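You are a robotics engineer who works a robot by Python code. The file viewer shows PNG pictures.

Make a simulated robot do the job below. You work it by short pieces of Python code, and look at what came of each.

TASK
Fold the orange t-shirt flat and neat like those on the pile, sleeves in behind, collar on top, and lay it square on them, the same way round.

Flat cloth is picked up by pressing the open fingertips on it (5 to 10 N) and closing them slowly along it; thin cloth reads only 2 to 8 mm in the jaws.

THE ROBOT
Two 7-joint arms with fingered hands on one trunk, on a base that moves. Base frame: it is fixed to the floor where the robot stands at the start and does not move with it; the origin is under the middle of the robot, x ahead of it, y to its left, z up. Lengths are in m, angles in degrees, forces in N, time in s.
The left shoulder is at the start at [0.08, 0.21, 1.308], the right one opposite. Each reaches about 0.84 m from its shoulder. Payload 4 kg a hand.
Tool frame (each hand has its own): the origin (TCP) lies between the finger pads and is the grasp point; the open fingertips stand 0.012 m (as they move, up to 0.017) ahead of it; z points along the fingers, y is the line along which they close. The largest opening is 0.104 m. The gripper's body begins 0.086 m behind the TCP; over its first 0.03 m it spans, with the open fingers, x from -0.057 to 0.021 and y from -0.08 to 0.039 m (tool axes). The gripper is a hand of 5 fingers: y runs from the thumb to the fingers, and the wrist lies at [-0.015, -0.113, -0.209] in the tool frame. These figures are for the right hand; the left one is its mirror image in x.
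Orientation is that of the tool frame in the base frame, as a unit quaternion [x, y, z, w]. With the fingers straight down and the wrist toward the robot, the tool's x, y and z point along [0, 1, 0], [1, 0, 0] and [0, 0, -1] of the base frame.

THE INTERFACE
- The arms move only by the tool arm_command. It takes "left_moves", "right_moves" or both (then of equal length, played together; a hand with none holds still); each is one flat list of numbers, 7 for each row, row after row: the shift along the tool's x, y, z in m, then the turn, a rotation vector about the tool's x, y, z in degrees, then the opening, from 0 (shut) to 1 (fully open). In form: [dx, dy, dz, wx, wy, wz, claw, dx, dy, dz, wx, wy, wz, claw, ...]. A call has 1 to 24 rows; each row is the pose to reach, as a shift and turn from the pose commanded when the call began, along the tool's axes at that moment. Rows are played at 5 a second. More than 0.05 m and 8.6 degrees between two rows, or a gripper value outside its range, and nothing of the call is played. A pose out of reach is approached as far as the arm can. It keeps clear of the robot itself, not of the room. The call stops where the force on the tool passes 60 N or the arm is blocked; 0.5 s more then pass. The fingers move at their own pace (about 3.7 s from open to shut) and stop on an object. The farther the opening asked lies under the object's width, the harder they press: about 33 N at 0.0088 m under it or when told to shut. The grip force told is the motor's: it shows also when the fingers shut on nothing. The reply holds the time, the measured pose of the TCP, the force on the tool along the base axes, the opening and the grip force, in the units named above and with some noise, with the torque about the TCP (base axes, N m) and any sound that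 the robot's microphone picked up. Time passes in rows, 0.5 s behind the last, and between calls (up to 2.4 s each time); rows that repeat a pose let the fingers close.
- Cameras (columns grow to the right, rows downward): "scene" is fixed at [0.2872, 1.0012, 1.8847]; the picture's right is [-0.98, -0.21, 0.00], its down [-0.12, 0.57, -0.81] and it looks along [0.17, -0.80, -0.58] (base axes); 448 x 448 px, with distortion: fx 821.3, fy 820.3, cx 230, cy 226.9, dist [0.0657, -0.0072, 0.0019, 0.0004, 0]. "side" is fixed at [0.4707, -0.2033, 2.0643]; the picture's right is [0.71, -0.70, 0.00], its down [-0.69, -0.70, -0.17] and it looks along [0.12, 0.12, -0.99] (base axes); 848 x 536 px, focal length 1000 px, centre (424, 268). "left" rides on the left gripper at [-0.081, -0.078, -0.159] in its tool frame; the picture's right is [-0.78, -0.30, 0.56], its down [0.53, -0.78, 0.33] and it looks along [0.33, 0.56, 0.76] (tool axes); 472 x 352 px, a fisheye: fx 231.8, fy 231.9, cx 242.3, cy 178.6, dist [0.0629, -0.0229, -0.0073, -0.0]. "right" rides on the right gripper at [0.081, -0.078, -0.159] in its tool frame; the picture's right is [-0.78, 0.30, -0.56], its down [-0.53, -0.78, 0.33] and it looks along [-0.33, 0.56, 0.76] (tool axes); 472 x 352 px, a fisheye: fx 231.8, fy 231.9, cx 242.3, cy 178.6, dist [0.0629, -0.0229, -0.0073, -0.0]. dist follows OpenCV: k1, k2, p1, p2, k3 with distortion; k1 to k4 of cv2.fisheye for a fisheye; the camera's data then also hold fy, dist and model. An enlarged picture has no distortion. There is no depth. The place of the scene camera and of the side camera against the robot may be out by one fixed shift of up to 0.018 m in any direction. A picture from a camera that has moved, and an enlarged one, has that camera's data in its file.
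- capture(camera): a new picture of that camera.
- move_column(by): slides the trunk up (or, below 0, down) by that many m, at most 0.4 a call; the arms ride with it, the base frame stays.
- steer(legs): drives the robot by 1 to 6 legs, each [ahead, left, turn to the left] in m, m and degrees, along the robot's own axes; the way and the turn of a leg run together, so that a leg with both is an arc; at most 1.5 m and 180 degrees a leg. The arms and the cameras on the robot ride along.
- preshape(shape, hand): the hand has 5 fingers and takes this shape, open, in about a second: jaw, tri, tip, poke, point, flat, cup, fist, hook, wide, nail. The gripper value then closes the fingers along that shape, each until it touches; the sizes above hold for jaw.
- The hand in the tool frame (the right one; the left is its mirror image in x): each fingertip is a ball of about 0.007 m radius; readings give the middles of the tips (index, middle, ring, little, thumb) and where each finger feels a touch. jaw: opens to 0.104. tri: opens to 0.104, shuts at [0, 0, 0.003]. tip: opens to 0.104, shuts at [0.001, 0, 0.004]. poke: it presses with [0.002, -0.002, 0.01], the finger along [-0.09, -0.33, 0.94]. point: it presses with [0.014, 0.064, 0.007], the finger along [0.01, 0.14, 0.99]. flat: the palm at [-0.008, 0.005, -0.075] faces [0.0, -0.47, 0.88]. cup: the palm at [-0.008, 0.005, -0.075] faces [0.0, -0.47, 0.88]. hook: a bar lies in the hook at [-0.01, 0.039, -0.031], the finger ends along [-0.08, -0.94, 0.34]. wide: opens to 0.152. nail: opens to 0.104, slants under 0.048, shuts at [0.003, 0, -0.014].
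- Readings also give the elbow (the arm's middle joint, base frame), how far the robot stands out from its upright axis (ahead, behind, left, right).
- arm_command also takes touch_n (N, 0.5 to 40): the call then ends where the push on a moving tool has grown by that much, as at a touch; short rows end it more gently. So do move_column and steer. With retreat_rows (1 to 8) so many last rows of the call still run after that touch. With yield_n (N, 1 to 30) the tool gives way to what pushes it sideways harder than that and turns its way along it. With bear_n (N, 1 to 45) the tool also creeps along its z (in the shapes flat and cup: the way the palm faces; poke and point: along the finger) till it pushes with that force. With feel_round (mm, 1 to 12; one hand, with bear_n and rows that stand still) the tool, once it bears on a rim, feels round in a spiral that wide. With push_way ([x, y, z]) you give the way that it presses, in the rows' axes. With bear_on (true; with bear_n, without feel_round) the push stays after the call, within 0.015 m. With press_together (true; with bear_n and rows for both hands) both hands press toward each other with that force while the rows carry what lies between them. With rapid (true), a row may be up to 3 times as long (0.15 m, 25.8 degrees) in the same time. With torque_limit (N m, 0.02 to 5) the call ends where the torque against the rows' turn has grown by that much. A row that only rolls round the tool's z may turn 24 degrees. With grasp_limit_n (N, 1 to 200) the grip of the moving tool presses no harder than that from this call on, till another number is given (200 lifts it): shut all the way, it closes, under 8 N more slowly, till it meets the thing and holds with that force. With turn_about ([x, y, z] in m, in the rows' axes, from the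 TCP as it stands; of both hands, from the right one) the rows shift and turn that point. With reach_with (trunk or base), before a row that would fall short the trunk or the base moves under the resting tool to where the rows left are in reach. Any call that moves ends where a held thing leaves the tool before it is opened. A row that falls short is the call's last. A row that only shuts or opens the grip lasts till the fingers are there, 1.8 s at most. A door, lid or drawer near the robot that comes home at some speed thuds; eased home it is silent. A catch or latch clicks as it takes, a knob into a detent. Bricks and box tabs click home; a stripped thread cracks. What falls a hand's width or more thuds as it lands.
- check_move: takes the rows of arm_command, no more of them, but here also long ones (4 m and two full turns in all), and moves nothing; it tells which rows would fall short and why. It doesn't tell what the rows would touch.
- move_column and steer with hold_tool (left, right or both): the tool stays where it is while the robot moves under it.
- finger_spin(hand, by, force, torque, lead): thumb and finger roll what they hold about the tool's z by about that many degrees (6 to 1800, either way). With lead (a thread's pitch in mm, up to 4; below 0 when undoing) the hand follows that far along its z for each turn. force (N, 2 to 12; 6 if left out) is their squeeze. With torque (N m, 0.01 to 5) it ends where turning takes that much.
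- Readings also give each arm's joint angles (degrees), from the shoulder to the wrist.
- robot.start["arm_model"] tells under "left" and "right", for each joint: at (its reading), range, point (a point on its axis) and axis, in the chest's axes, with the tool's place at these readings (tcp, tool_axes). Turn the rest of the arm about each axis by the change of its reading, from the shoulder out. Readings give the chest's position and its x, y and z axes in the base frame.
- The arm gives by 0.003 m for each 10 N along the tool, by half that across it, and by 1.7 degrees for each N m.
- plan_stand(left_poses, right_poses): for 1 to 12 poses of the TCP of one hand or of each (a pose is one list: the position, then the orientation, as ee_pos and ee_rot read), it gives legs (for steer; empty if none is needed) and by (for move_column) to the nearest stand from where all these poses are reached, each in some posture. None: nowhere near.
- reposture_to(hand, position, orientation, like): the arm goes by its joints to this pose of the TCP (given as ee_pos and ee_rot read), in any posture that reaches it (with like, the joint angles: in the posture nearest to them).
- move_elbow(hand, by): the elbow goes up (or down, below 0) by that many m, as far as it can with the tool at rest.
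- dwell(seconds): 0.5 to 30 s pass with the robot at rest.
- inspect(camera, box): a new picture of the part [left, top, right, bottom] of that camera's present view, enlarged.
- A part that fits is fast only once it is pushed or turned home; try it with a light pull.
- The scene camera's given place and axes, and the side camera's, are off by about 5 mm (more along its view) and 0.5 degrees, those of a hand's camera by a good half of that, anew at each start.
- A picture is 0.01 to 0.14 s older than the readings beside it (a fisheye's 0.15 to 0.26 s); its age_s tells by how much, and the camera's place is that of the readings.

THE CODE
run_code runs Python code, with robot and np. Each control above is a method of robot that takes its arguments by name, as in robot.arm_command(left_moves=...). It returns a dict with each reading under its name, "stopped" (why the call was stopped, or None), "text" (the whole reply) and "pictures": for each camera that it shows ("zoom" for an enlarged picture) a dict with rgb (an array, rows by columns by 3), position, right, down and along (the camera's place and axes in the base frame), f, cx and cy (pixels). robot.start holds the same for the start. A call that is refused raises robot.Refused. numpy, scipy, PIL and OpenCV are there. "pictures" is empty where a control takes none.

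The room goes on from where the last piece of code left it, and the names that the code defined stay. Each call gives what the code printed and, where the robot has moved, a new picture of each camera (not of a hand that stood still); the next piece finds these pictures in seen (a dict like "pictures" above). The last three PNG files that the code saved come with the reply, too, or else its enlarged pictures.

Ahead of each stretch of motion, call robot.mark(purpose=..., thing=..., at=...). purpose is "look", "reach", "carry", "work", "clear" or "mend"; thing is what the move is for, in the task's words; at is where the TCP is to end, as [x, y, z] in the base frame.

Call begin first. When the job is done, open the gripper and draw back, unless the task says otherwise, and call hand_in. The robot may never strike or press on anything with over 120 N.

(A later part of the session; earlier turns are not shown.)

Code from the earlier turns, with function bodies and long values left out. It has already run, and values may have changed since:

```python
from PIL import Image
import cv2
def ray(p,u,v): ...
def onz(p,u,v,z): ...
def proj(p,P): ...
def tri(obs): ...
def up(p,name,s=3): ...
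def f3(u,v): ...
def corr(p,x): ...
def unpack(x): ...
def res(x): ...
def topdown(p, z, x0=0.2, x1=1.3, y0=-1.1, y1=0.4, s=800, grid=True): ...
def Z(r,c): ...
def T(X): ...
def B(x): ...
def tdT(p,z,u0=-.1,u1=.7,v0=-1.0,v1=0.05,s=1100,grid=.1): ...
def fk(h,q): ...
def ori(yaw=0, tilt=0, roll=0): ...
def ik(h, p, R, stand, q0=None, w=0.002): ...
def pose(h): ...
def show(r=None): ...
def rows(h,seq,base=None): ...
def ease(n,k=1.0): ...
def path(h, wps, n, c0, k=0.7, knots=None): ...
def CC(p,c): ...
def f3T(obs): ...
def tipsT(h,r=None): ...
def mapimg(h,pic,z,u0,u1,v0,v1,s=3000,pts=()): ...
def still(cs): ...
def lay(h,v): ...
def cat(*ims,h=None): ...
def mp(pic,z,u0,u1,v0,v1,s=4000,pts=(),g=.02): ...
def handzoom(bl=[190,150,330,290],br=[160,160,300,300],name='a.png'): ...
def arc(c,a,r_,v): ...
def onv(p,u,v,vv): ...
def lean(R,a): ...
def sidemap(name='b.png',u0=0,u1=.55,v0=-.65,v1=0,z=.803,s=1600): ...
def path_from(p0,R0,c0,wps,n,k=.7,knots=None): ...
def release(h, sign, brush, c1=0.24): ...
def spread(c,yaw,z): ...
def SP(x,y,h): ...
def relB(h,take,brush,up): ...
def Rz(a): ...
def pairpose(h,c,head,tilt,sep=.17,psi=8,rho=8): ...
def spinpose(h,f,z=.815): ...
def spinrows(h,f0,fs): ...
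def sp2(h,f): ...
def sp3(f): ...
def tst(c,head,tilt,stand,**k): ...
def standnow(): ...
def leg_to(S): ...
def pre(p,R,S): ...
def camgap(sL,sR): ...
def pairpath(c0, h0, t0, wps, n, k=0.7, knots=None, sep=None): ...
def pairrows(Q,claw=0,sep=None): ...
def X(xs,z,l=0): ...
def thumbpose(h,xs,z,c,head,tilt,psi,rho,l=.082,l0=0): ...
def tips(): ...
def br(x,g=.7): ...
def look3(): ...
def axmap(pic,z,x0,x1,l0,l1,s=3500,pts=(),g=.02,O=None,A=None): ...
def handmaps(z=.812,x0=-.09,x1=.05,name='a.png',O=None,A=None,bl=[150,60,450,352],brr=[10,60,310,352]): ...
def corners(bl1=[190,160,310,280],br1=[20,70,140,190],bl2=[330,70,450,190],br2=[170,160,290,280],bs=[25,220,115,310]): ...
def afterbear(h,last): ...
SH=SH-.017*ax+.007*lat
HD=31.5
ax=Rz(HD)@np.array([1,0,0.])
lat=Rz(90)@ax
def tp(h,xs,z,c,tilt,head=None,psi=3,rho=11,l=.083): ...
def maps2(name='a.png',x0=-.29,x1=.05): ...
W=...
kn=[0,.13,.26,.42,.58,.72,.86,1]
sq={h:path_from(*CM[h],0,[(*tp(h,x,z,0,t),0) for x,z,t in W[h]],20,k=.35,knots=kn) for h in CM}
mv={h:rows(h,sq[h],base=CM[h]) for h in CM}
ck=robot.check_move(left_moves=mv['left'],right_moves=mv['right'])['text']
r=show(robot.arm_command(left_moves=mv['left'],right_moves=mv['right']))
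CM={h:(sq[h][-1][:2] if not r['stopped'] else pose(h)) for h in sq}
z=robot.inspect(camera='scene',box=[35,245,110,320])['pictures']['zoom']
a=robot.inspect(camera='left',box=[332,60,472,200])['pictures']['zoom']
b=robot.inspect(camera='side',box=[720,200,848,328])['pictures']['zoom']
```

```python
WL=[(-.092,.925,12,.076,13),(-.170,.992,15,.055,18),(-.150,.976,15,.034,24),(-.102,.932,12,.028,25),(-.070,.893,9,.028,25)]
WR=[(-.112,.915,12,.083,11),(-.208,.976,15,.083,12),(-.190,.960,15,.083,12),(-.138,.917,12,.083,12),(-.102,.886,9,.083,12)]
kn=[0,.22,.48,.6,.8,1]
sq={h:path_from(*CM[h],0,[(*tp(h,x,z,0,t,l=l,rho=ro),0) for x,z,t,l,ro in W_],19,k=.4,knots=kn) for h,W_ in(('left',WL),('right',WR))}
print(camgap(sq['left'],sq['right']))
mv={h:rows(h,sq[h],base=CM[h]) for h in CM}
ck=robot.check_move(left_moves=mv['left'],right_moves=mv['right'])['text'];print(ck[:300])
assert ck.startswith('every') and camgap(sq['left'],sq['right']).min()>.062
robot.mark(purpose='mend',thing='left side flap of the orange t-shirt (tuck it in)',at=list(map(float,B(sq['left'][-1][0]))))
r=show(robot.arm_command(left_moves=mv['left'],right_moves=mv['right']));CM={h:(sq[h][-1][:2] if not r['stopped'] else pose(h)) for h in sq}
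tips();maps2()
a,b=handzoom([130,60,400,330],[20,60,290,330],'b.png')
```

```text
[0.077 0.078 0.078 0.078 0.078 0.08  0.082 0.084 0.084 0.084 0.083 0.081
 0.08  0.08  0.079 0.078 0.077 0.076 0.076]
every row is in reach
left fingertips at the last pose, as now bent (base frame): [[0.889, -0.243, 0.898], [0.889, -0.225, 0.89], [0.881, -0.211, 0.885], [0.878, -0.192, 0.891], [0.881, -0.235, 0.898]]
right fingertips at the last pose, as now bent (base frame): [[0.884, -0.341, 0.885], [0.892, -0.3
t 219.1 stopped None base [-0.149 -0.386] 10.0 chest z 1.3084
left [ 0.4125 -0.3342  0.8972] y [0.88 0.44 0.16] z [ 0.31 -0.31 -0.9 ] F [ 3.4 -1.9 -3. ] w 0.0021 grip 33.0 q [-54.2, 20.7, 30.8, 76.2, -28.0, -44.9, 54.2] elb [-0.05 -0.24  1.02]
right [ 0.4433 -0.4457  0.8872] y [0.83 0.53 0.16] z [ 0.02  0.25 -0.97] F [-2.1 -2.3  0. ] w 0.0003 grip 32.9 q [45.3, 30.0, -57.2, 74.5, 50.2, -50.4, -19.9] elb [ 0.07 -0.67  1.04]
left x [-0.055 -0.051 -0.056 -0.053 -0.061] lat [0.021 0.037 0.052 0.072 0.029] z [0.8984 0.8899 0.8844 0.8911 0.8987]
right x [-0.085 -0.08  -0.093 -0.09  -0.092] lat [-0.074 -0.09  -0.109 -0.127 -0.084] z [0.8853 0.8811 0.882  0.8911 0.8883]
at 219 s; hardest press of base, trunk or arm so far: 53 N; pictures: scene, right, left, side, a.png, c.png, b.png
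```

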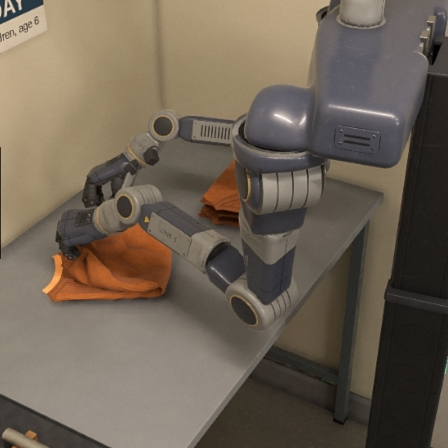

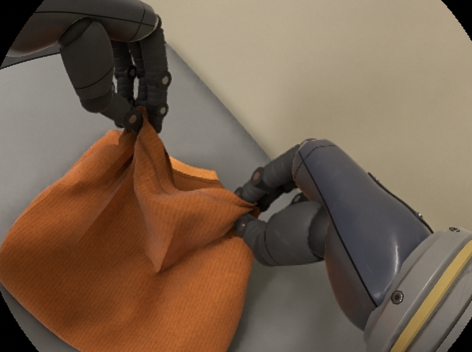

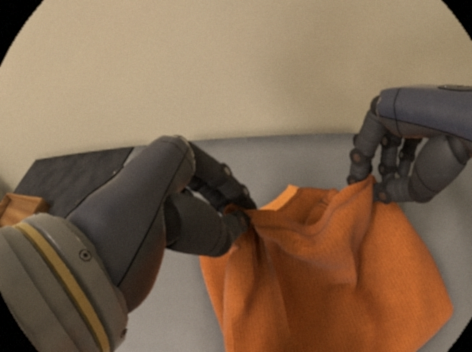

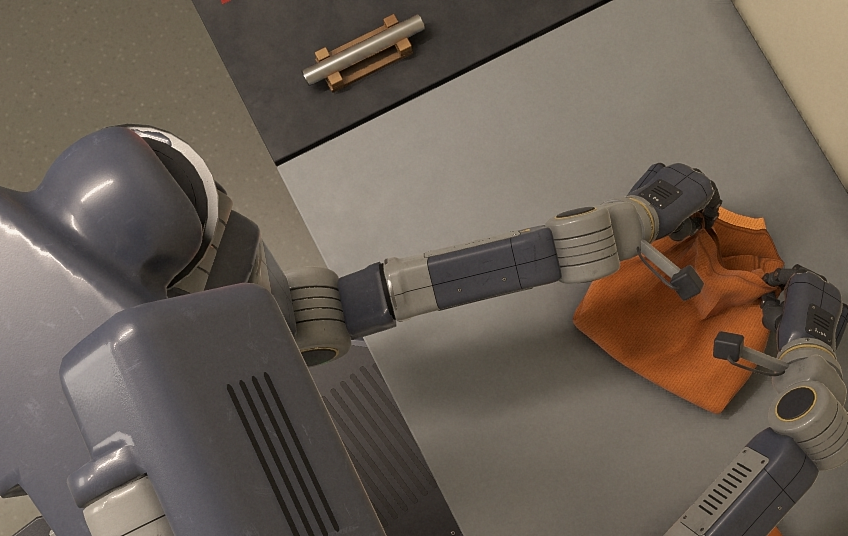

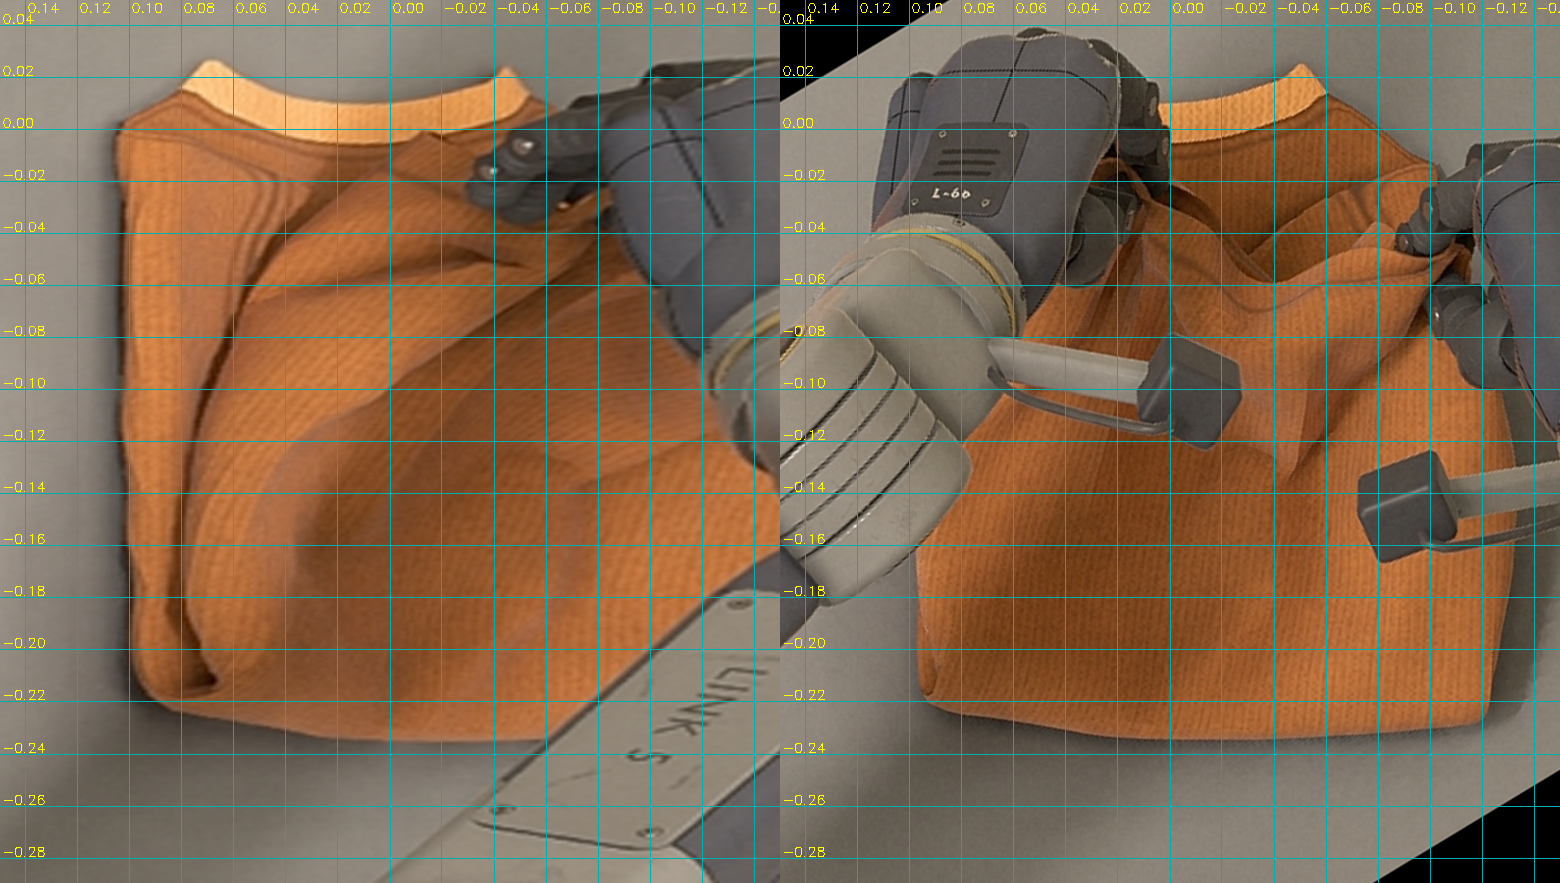

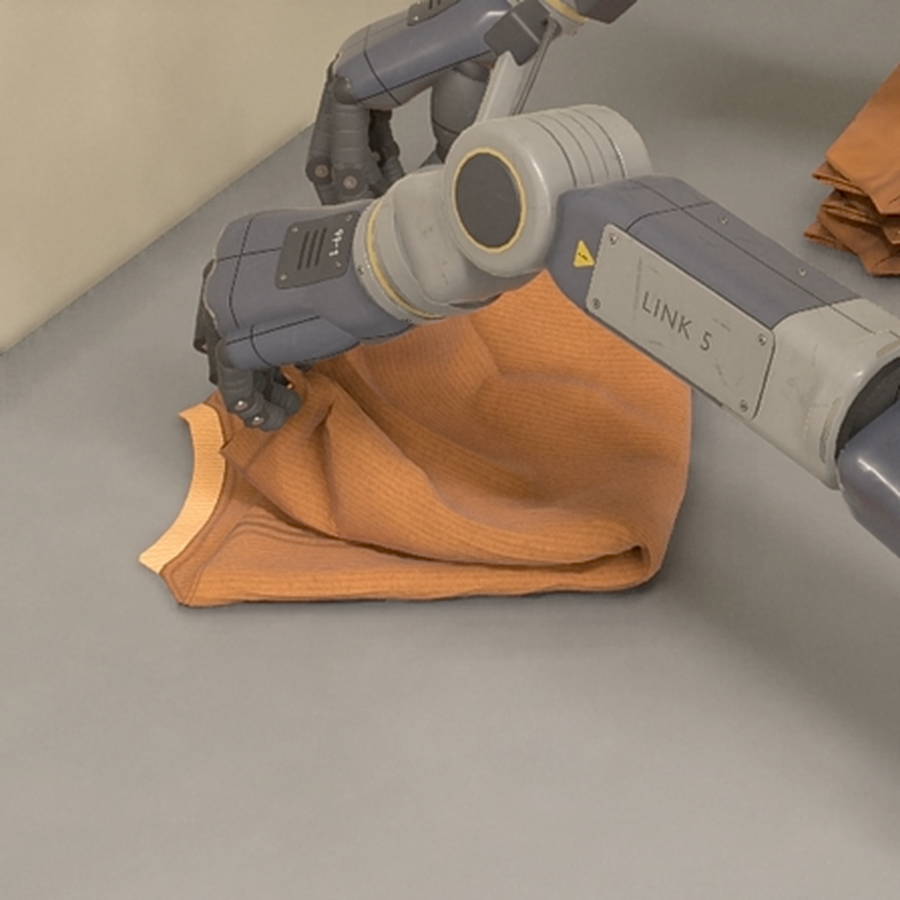

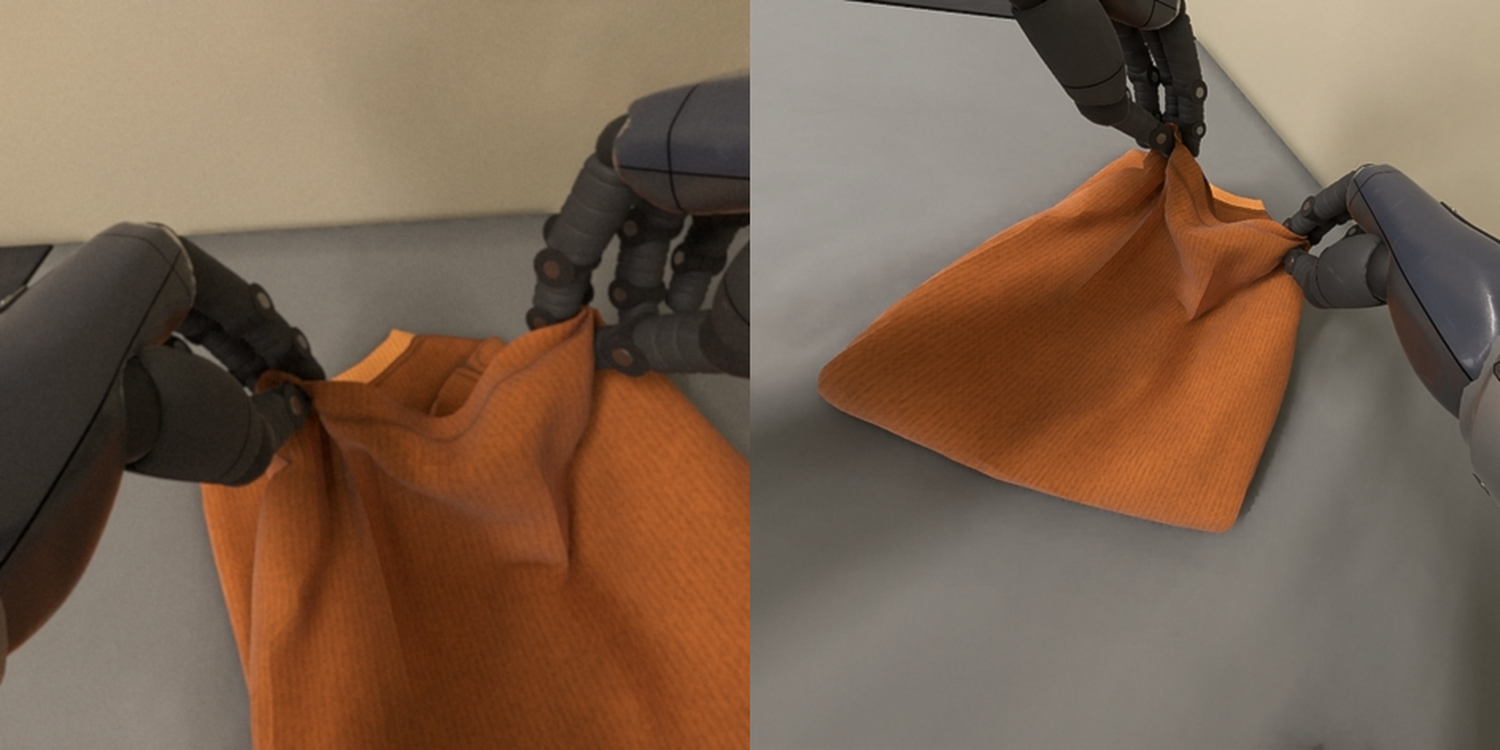

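```python
WL=[(-.062,.874,8,.033,24),(-.055,.858,7,.056,19),(-.049,.846,6,.078,13),(-.047,.840,5,.086,11)]
WR=[(-.094,.875,8,.080,12),(-.087,.864,7,.078,12),(-.080,.851,6,.078,11),(-.076,.842,5,.080,11)]
kn=[0,.25,.55,.84,1]
sq={h:path_from(*CM[h],0,[(*tp(h,x,z,0,t,l=l,rho=ro),0) for x,z,t,l,ro in W_],10,k=.4,knots=kn) for h,W_ in(('left',WL),('right',WR))}
print(camgap(sq['left'],sq['right']))
mv={h:rows(h,sq[h],base=CM[h]) for h in CM}
assert camgap(sq['left'],sq['right']).min()>.062
robot.mark(purpose='mend',thing='left side flap of the orange t-shirt (tuck it in)',at=list(map(float,B(sq['left'][-1][0]))))
r=show(robot.arm_command(left_moves=mv['left'],right_moves=mv['right']));CM={h:(sq[h][-1][:2] if not r['stopped'] else pose(h)) for h in sq}
tips();maps2()
a,b=handzoom([170,60,460,350],[20,60,310,350],'b.png')
```

```text
[0.074 0.073 0.074 0.074 0.077 0.078 0.078 0.078 0.08  0.081]
t 221.9 stopped None base [-0.149 -0.386] 10.0 chest z 1.3085
left [ 0.402  -0.2733  0.8444] y [0.89 0.44 0.09] z [ 0.16 -0.13 -0.98] F [ 4.6 -3.4 -1.3] w 0.0013 grip 33.0 q [-48.8, 22.0, 31.1, 69.6, -32.2, -49.8, 47.6] elb [-0.04 -0.23  1.02]
right [ 0.4637 -0.4287  0.8425] y [0.84 0.53 0.09] z [-0.03  0.21 -0.98] F [-2.7 -1.   0.3] w 0.0004 grip 32.8 q [35.7, 35.2, -57.6, 60.7, 52.1, -43.6, -18.0] elb [ 0.11 -0.67  1.06]
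left x [-0.032 -0.029 -0.034 -0.031 -0.037] lat [0.078 0.096 0.112 0.13  0.088] z [0.8435 0.8389 0.8374 0.8486 0.8454]
right x [-0.058 -0.054 -0.067 -0.064 -0.066] lat [-0.07  -0.086 -0.106 -0.123 -0.08 ] z [0.8398 0.8356 0.8375 0.8466 0.8435]
at 222 s; hardest press of base, trunk or arm so far: 53 N; pictures: scene, right, left, side, a.png, c.png, b.png
```

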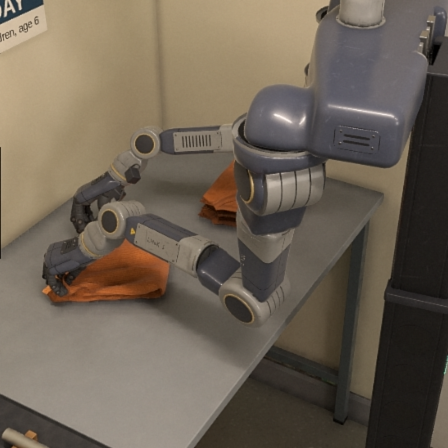

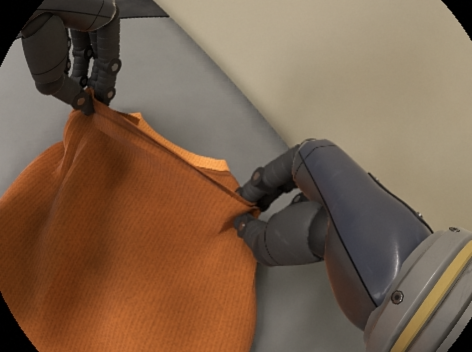

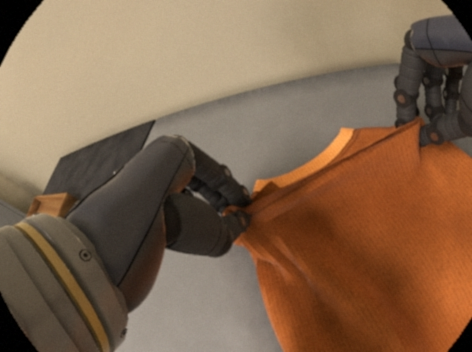

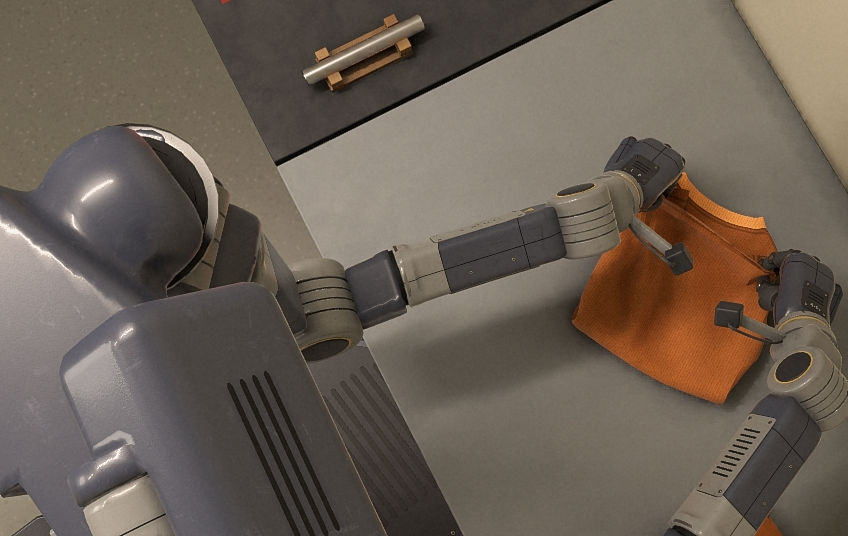

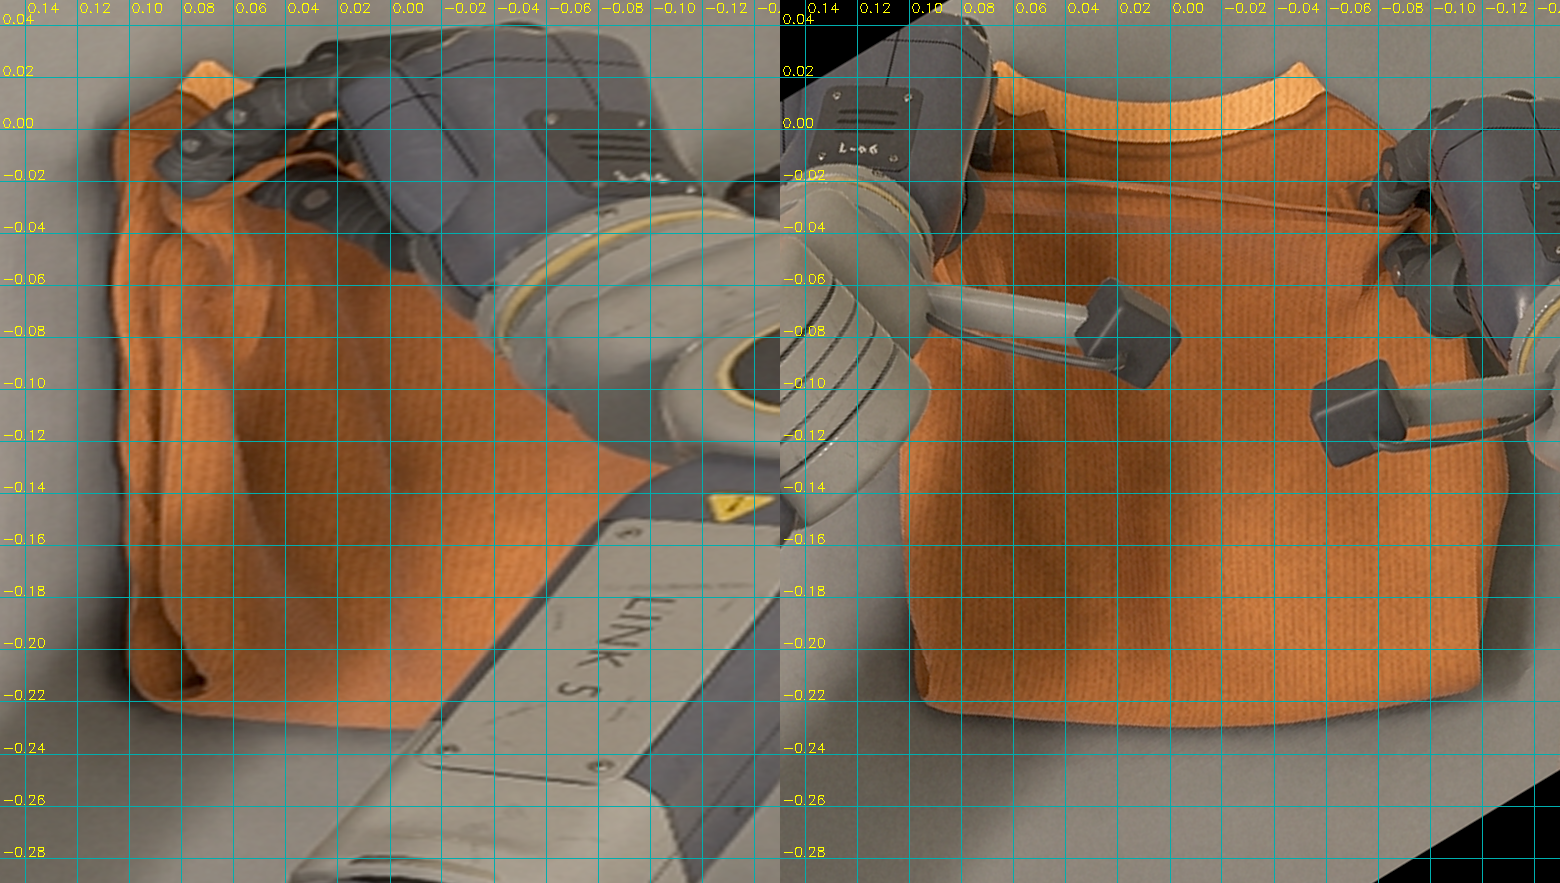

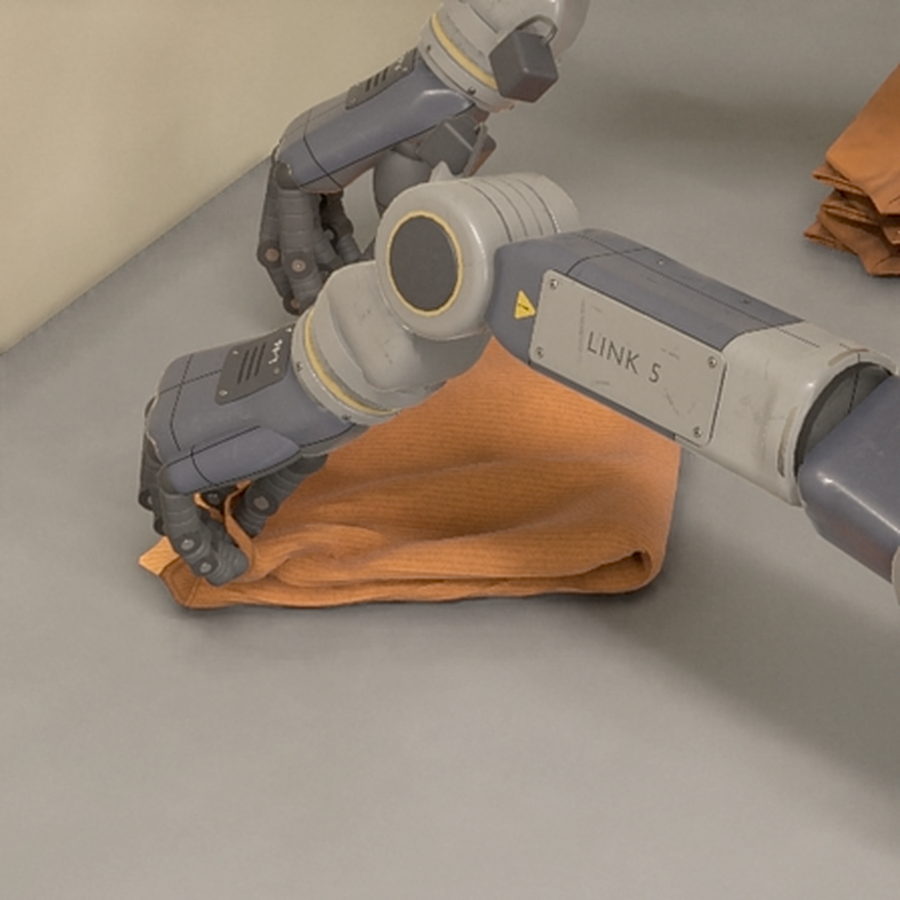

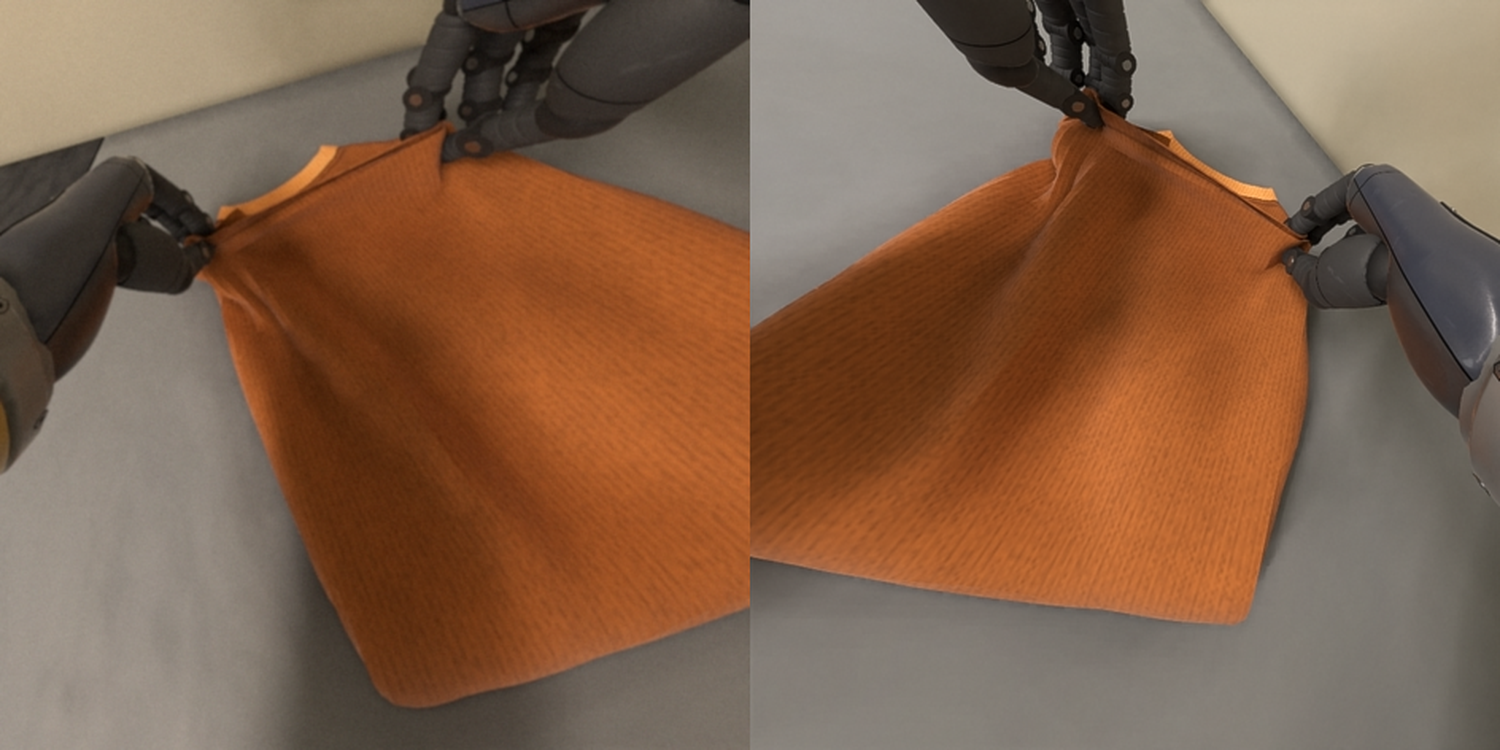

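```python
sq={h:[] for h in CM};N=11
for h,x0,x1,l in(('left',-.047,-.042,.084),('right',-.067,-.055,.082)):
    xs=-.047 if h=='left' else -.072
    sq[h].append((*tp(h,(xs+x0)/2,.836,0,3,l=l),0))
    sq[h].append((*tp(h,x0,.831,0,1,l=l),0))
    for i in range(1,N+1):
        f=i/N;c=.58*f;g=min(1,f*3)
        sq[h].append((*tp(h,x0+(x1-x0)*g,.831-.002*f,c,1-3*f,head=HD-2,l=l),c))
print(camgap(sq['left'],sq['right']).min())
mv={h:rows(h,sq[h],base=CM[h]) for h in CM}
robot.mark(purpose='reach',thing='collar end of the orange t-shirt (all layers)',at=list(map(float,B(sq['left'][-1][0]))))
r=show(robot.arm_command(left_moves=mv['left'],right_moves=mv['right']));CM={h:(sq[h][-1][:2] if not r['stopped'] else pose(h)) for h in sq}
tips();maps2()
a,b=handzoom([170,60,460,350],[20,60,310,350],'b.png')
```

```text
0.074
t 225.1 stopped None base [-0.149 -0.386] 10.0 chest z 1.3085
left [ 0.4345 -0.2577  0.8306] y [ 0.89  0.44 -0.03] z [ 0.06 -0.19 -0.98] F [ 0.4 -1.1 -2.8] w 0.0592 grip 0.1 q [-39.6, 31.6, 32.1, 57.5, -27.2, -50.0, 37.7] elb [ 0.01 -0.25  1.04]
right [ 0.509  -0.4036  0.8279] y [ 0.84  0.54 -0.03] z [-0.13  0.14 -0.98] F [-1.3 -2.2 -0.4] w 0.0611 grip 0.1 q [17.9, 48.4, -52.9, 36.5, 60.5, -43.0, -19.3] elb [ 0.18 -0.63  1.1 ]
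left x [ 0.032  0.033  0.036  0.04  -0.042] lat [0.072 0.089 0.106 0.122 0.085] z [0.8263 0.8235 0.823  0.8332 0.8296]
right x [ 0.02   0.02   0.021  0.024 -0.054] lat [-0.074 -0.09  -0.108 -0.126 -0.082] z [0.8234 0.8204 0.8216 0.8305 0.8261]
at 225 s; hardest press of base, trunk or arm so far: 53 N; pictures: scene, right, left, side, a.png, c.png, b.png
```

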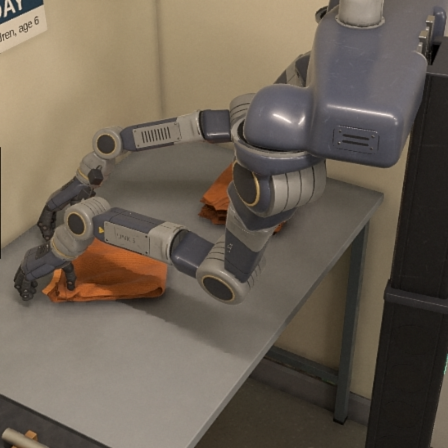

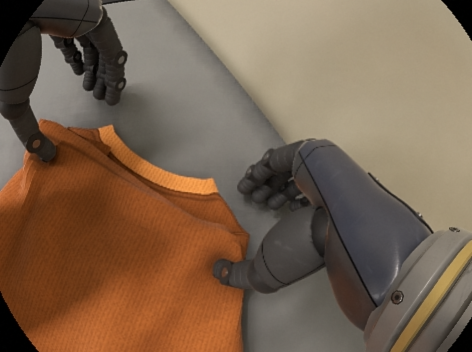

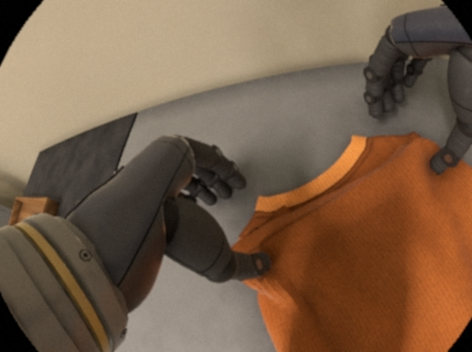

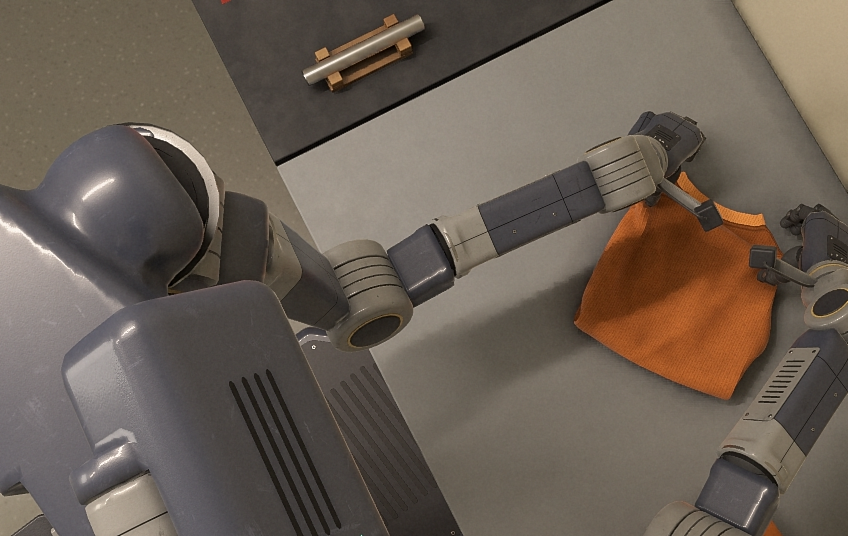

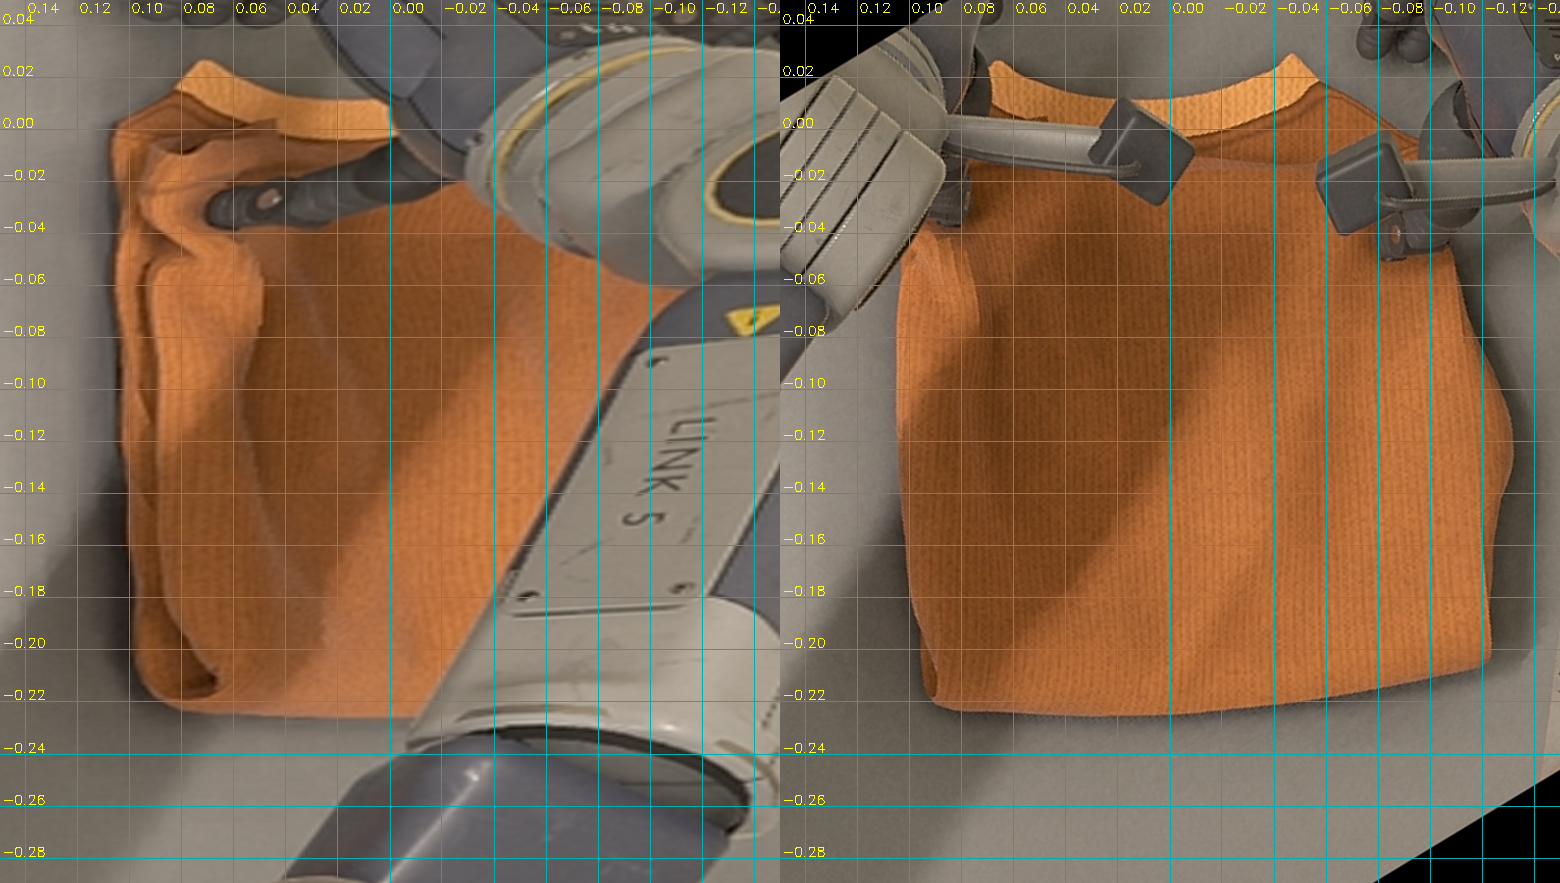

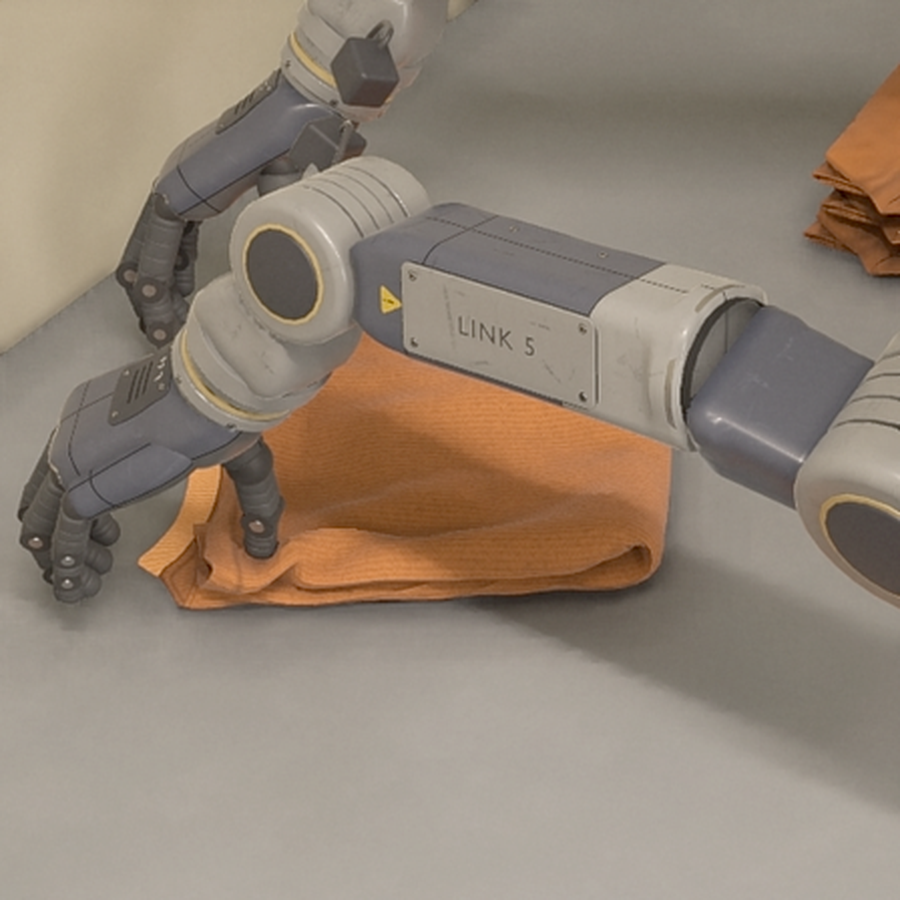

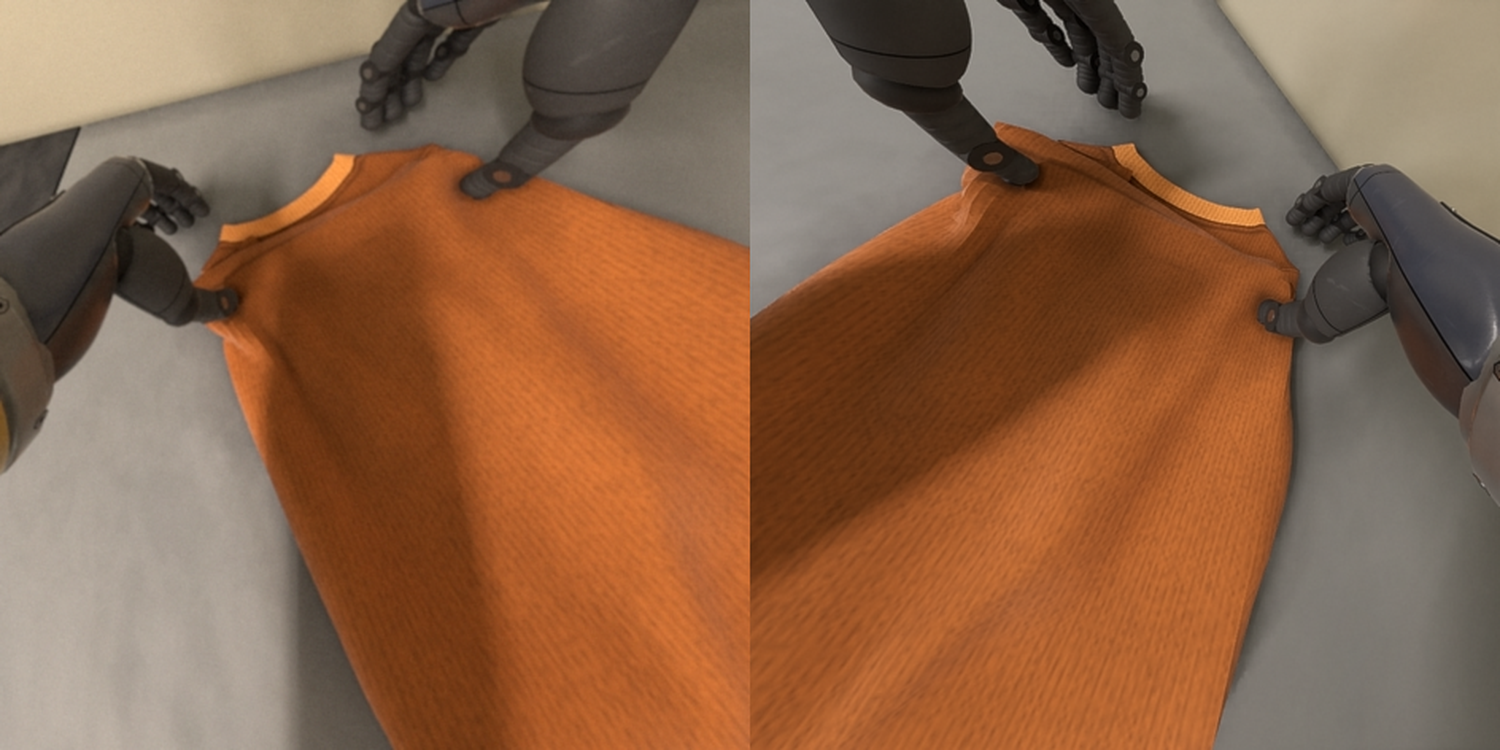

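```python
a=robot.inspect(camera='left',box=[215,165,355,305])['pictures']['zoom'];b=robot.inspect(camera='right',box=[10,95,150,235])['pictures']['zoom']
Image.fromarray(br(cat(a['rgb'],b['rgb']))).resize((1600,800),Image.LANCZOS).save('a.png')
a=robot.inspect(camera='left',box=[332,90,472,230])['pictures']['zoom'];b=robot.inspect(camera='right',box=[130,160,290,320])['pictures']['zoom']
Image.fromarray(br(cat(a['rgb'],b['rgb']))).resize((1600,800),Image.LANCZOS).save('b.png')
b=robot.inspect(camera='side',box=[560,160,830,420])['pictures']['zoom']
Image.fromarray(br(b['rgb'],.8)).save('c.png')
```

```text
at 225 s; hardest press of base, trunk or arm so far: 53 N; pictures: a.png, b.png, c.png
```

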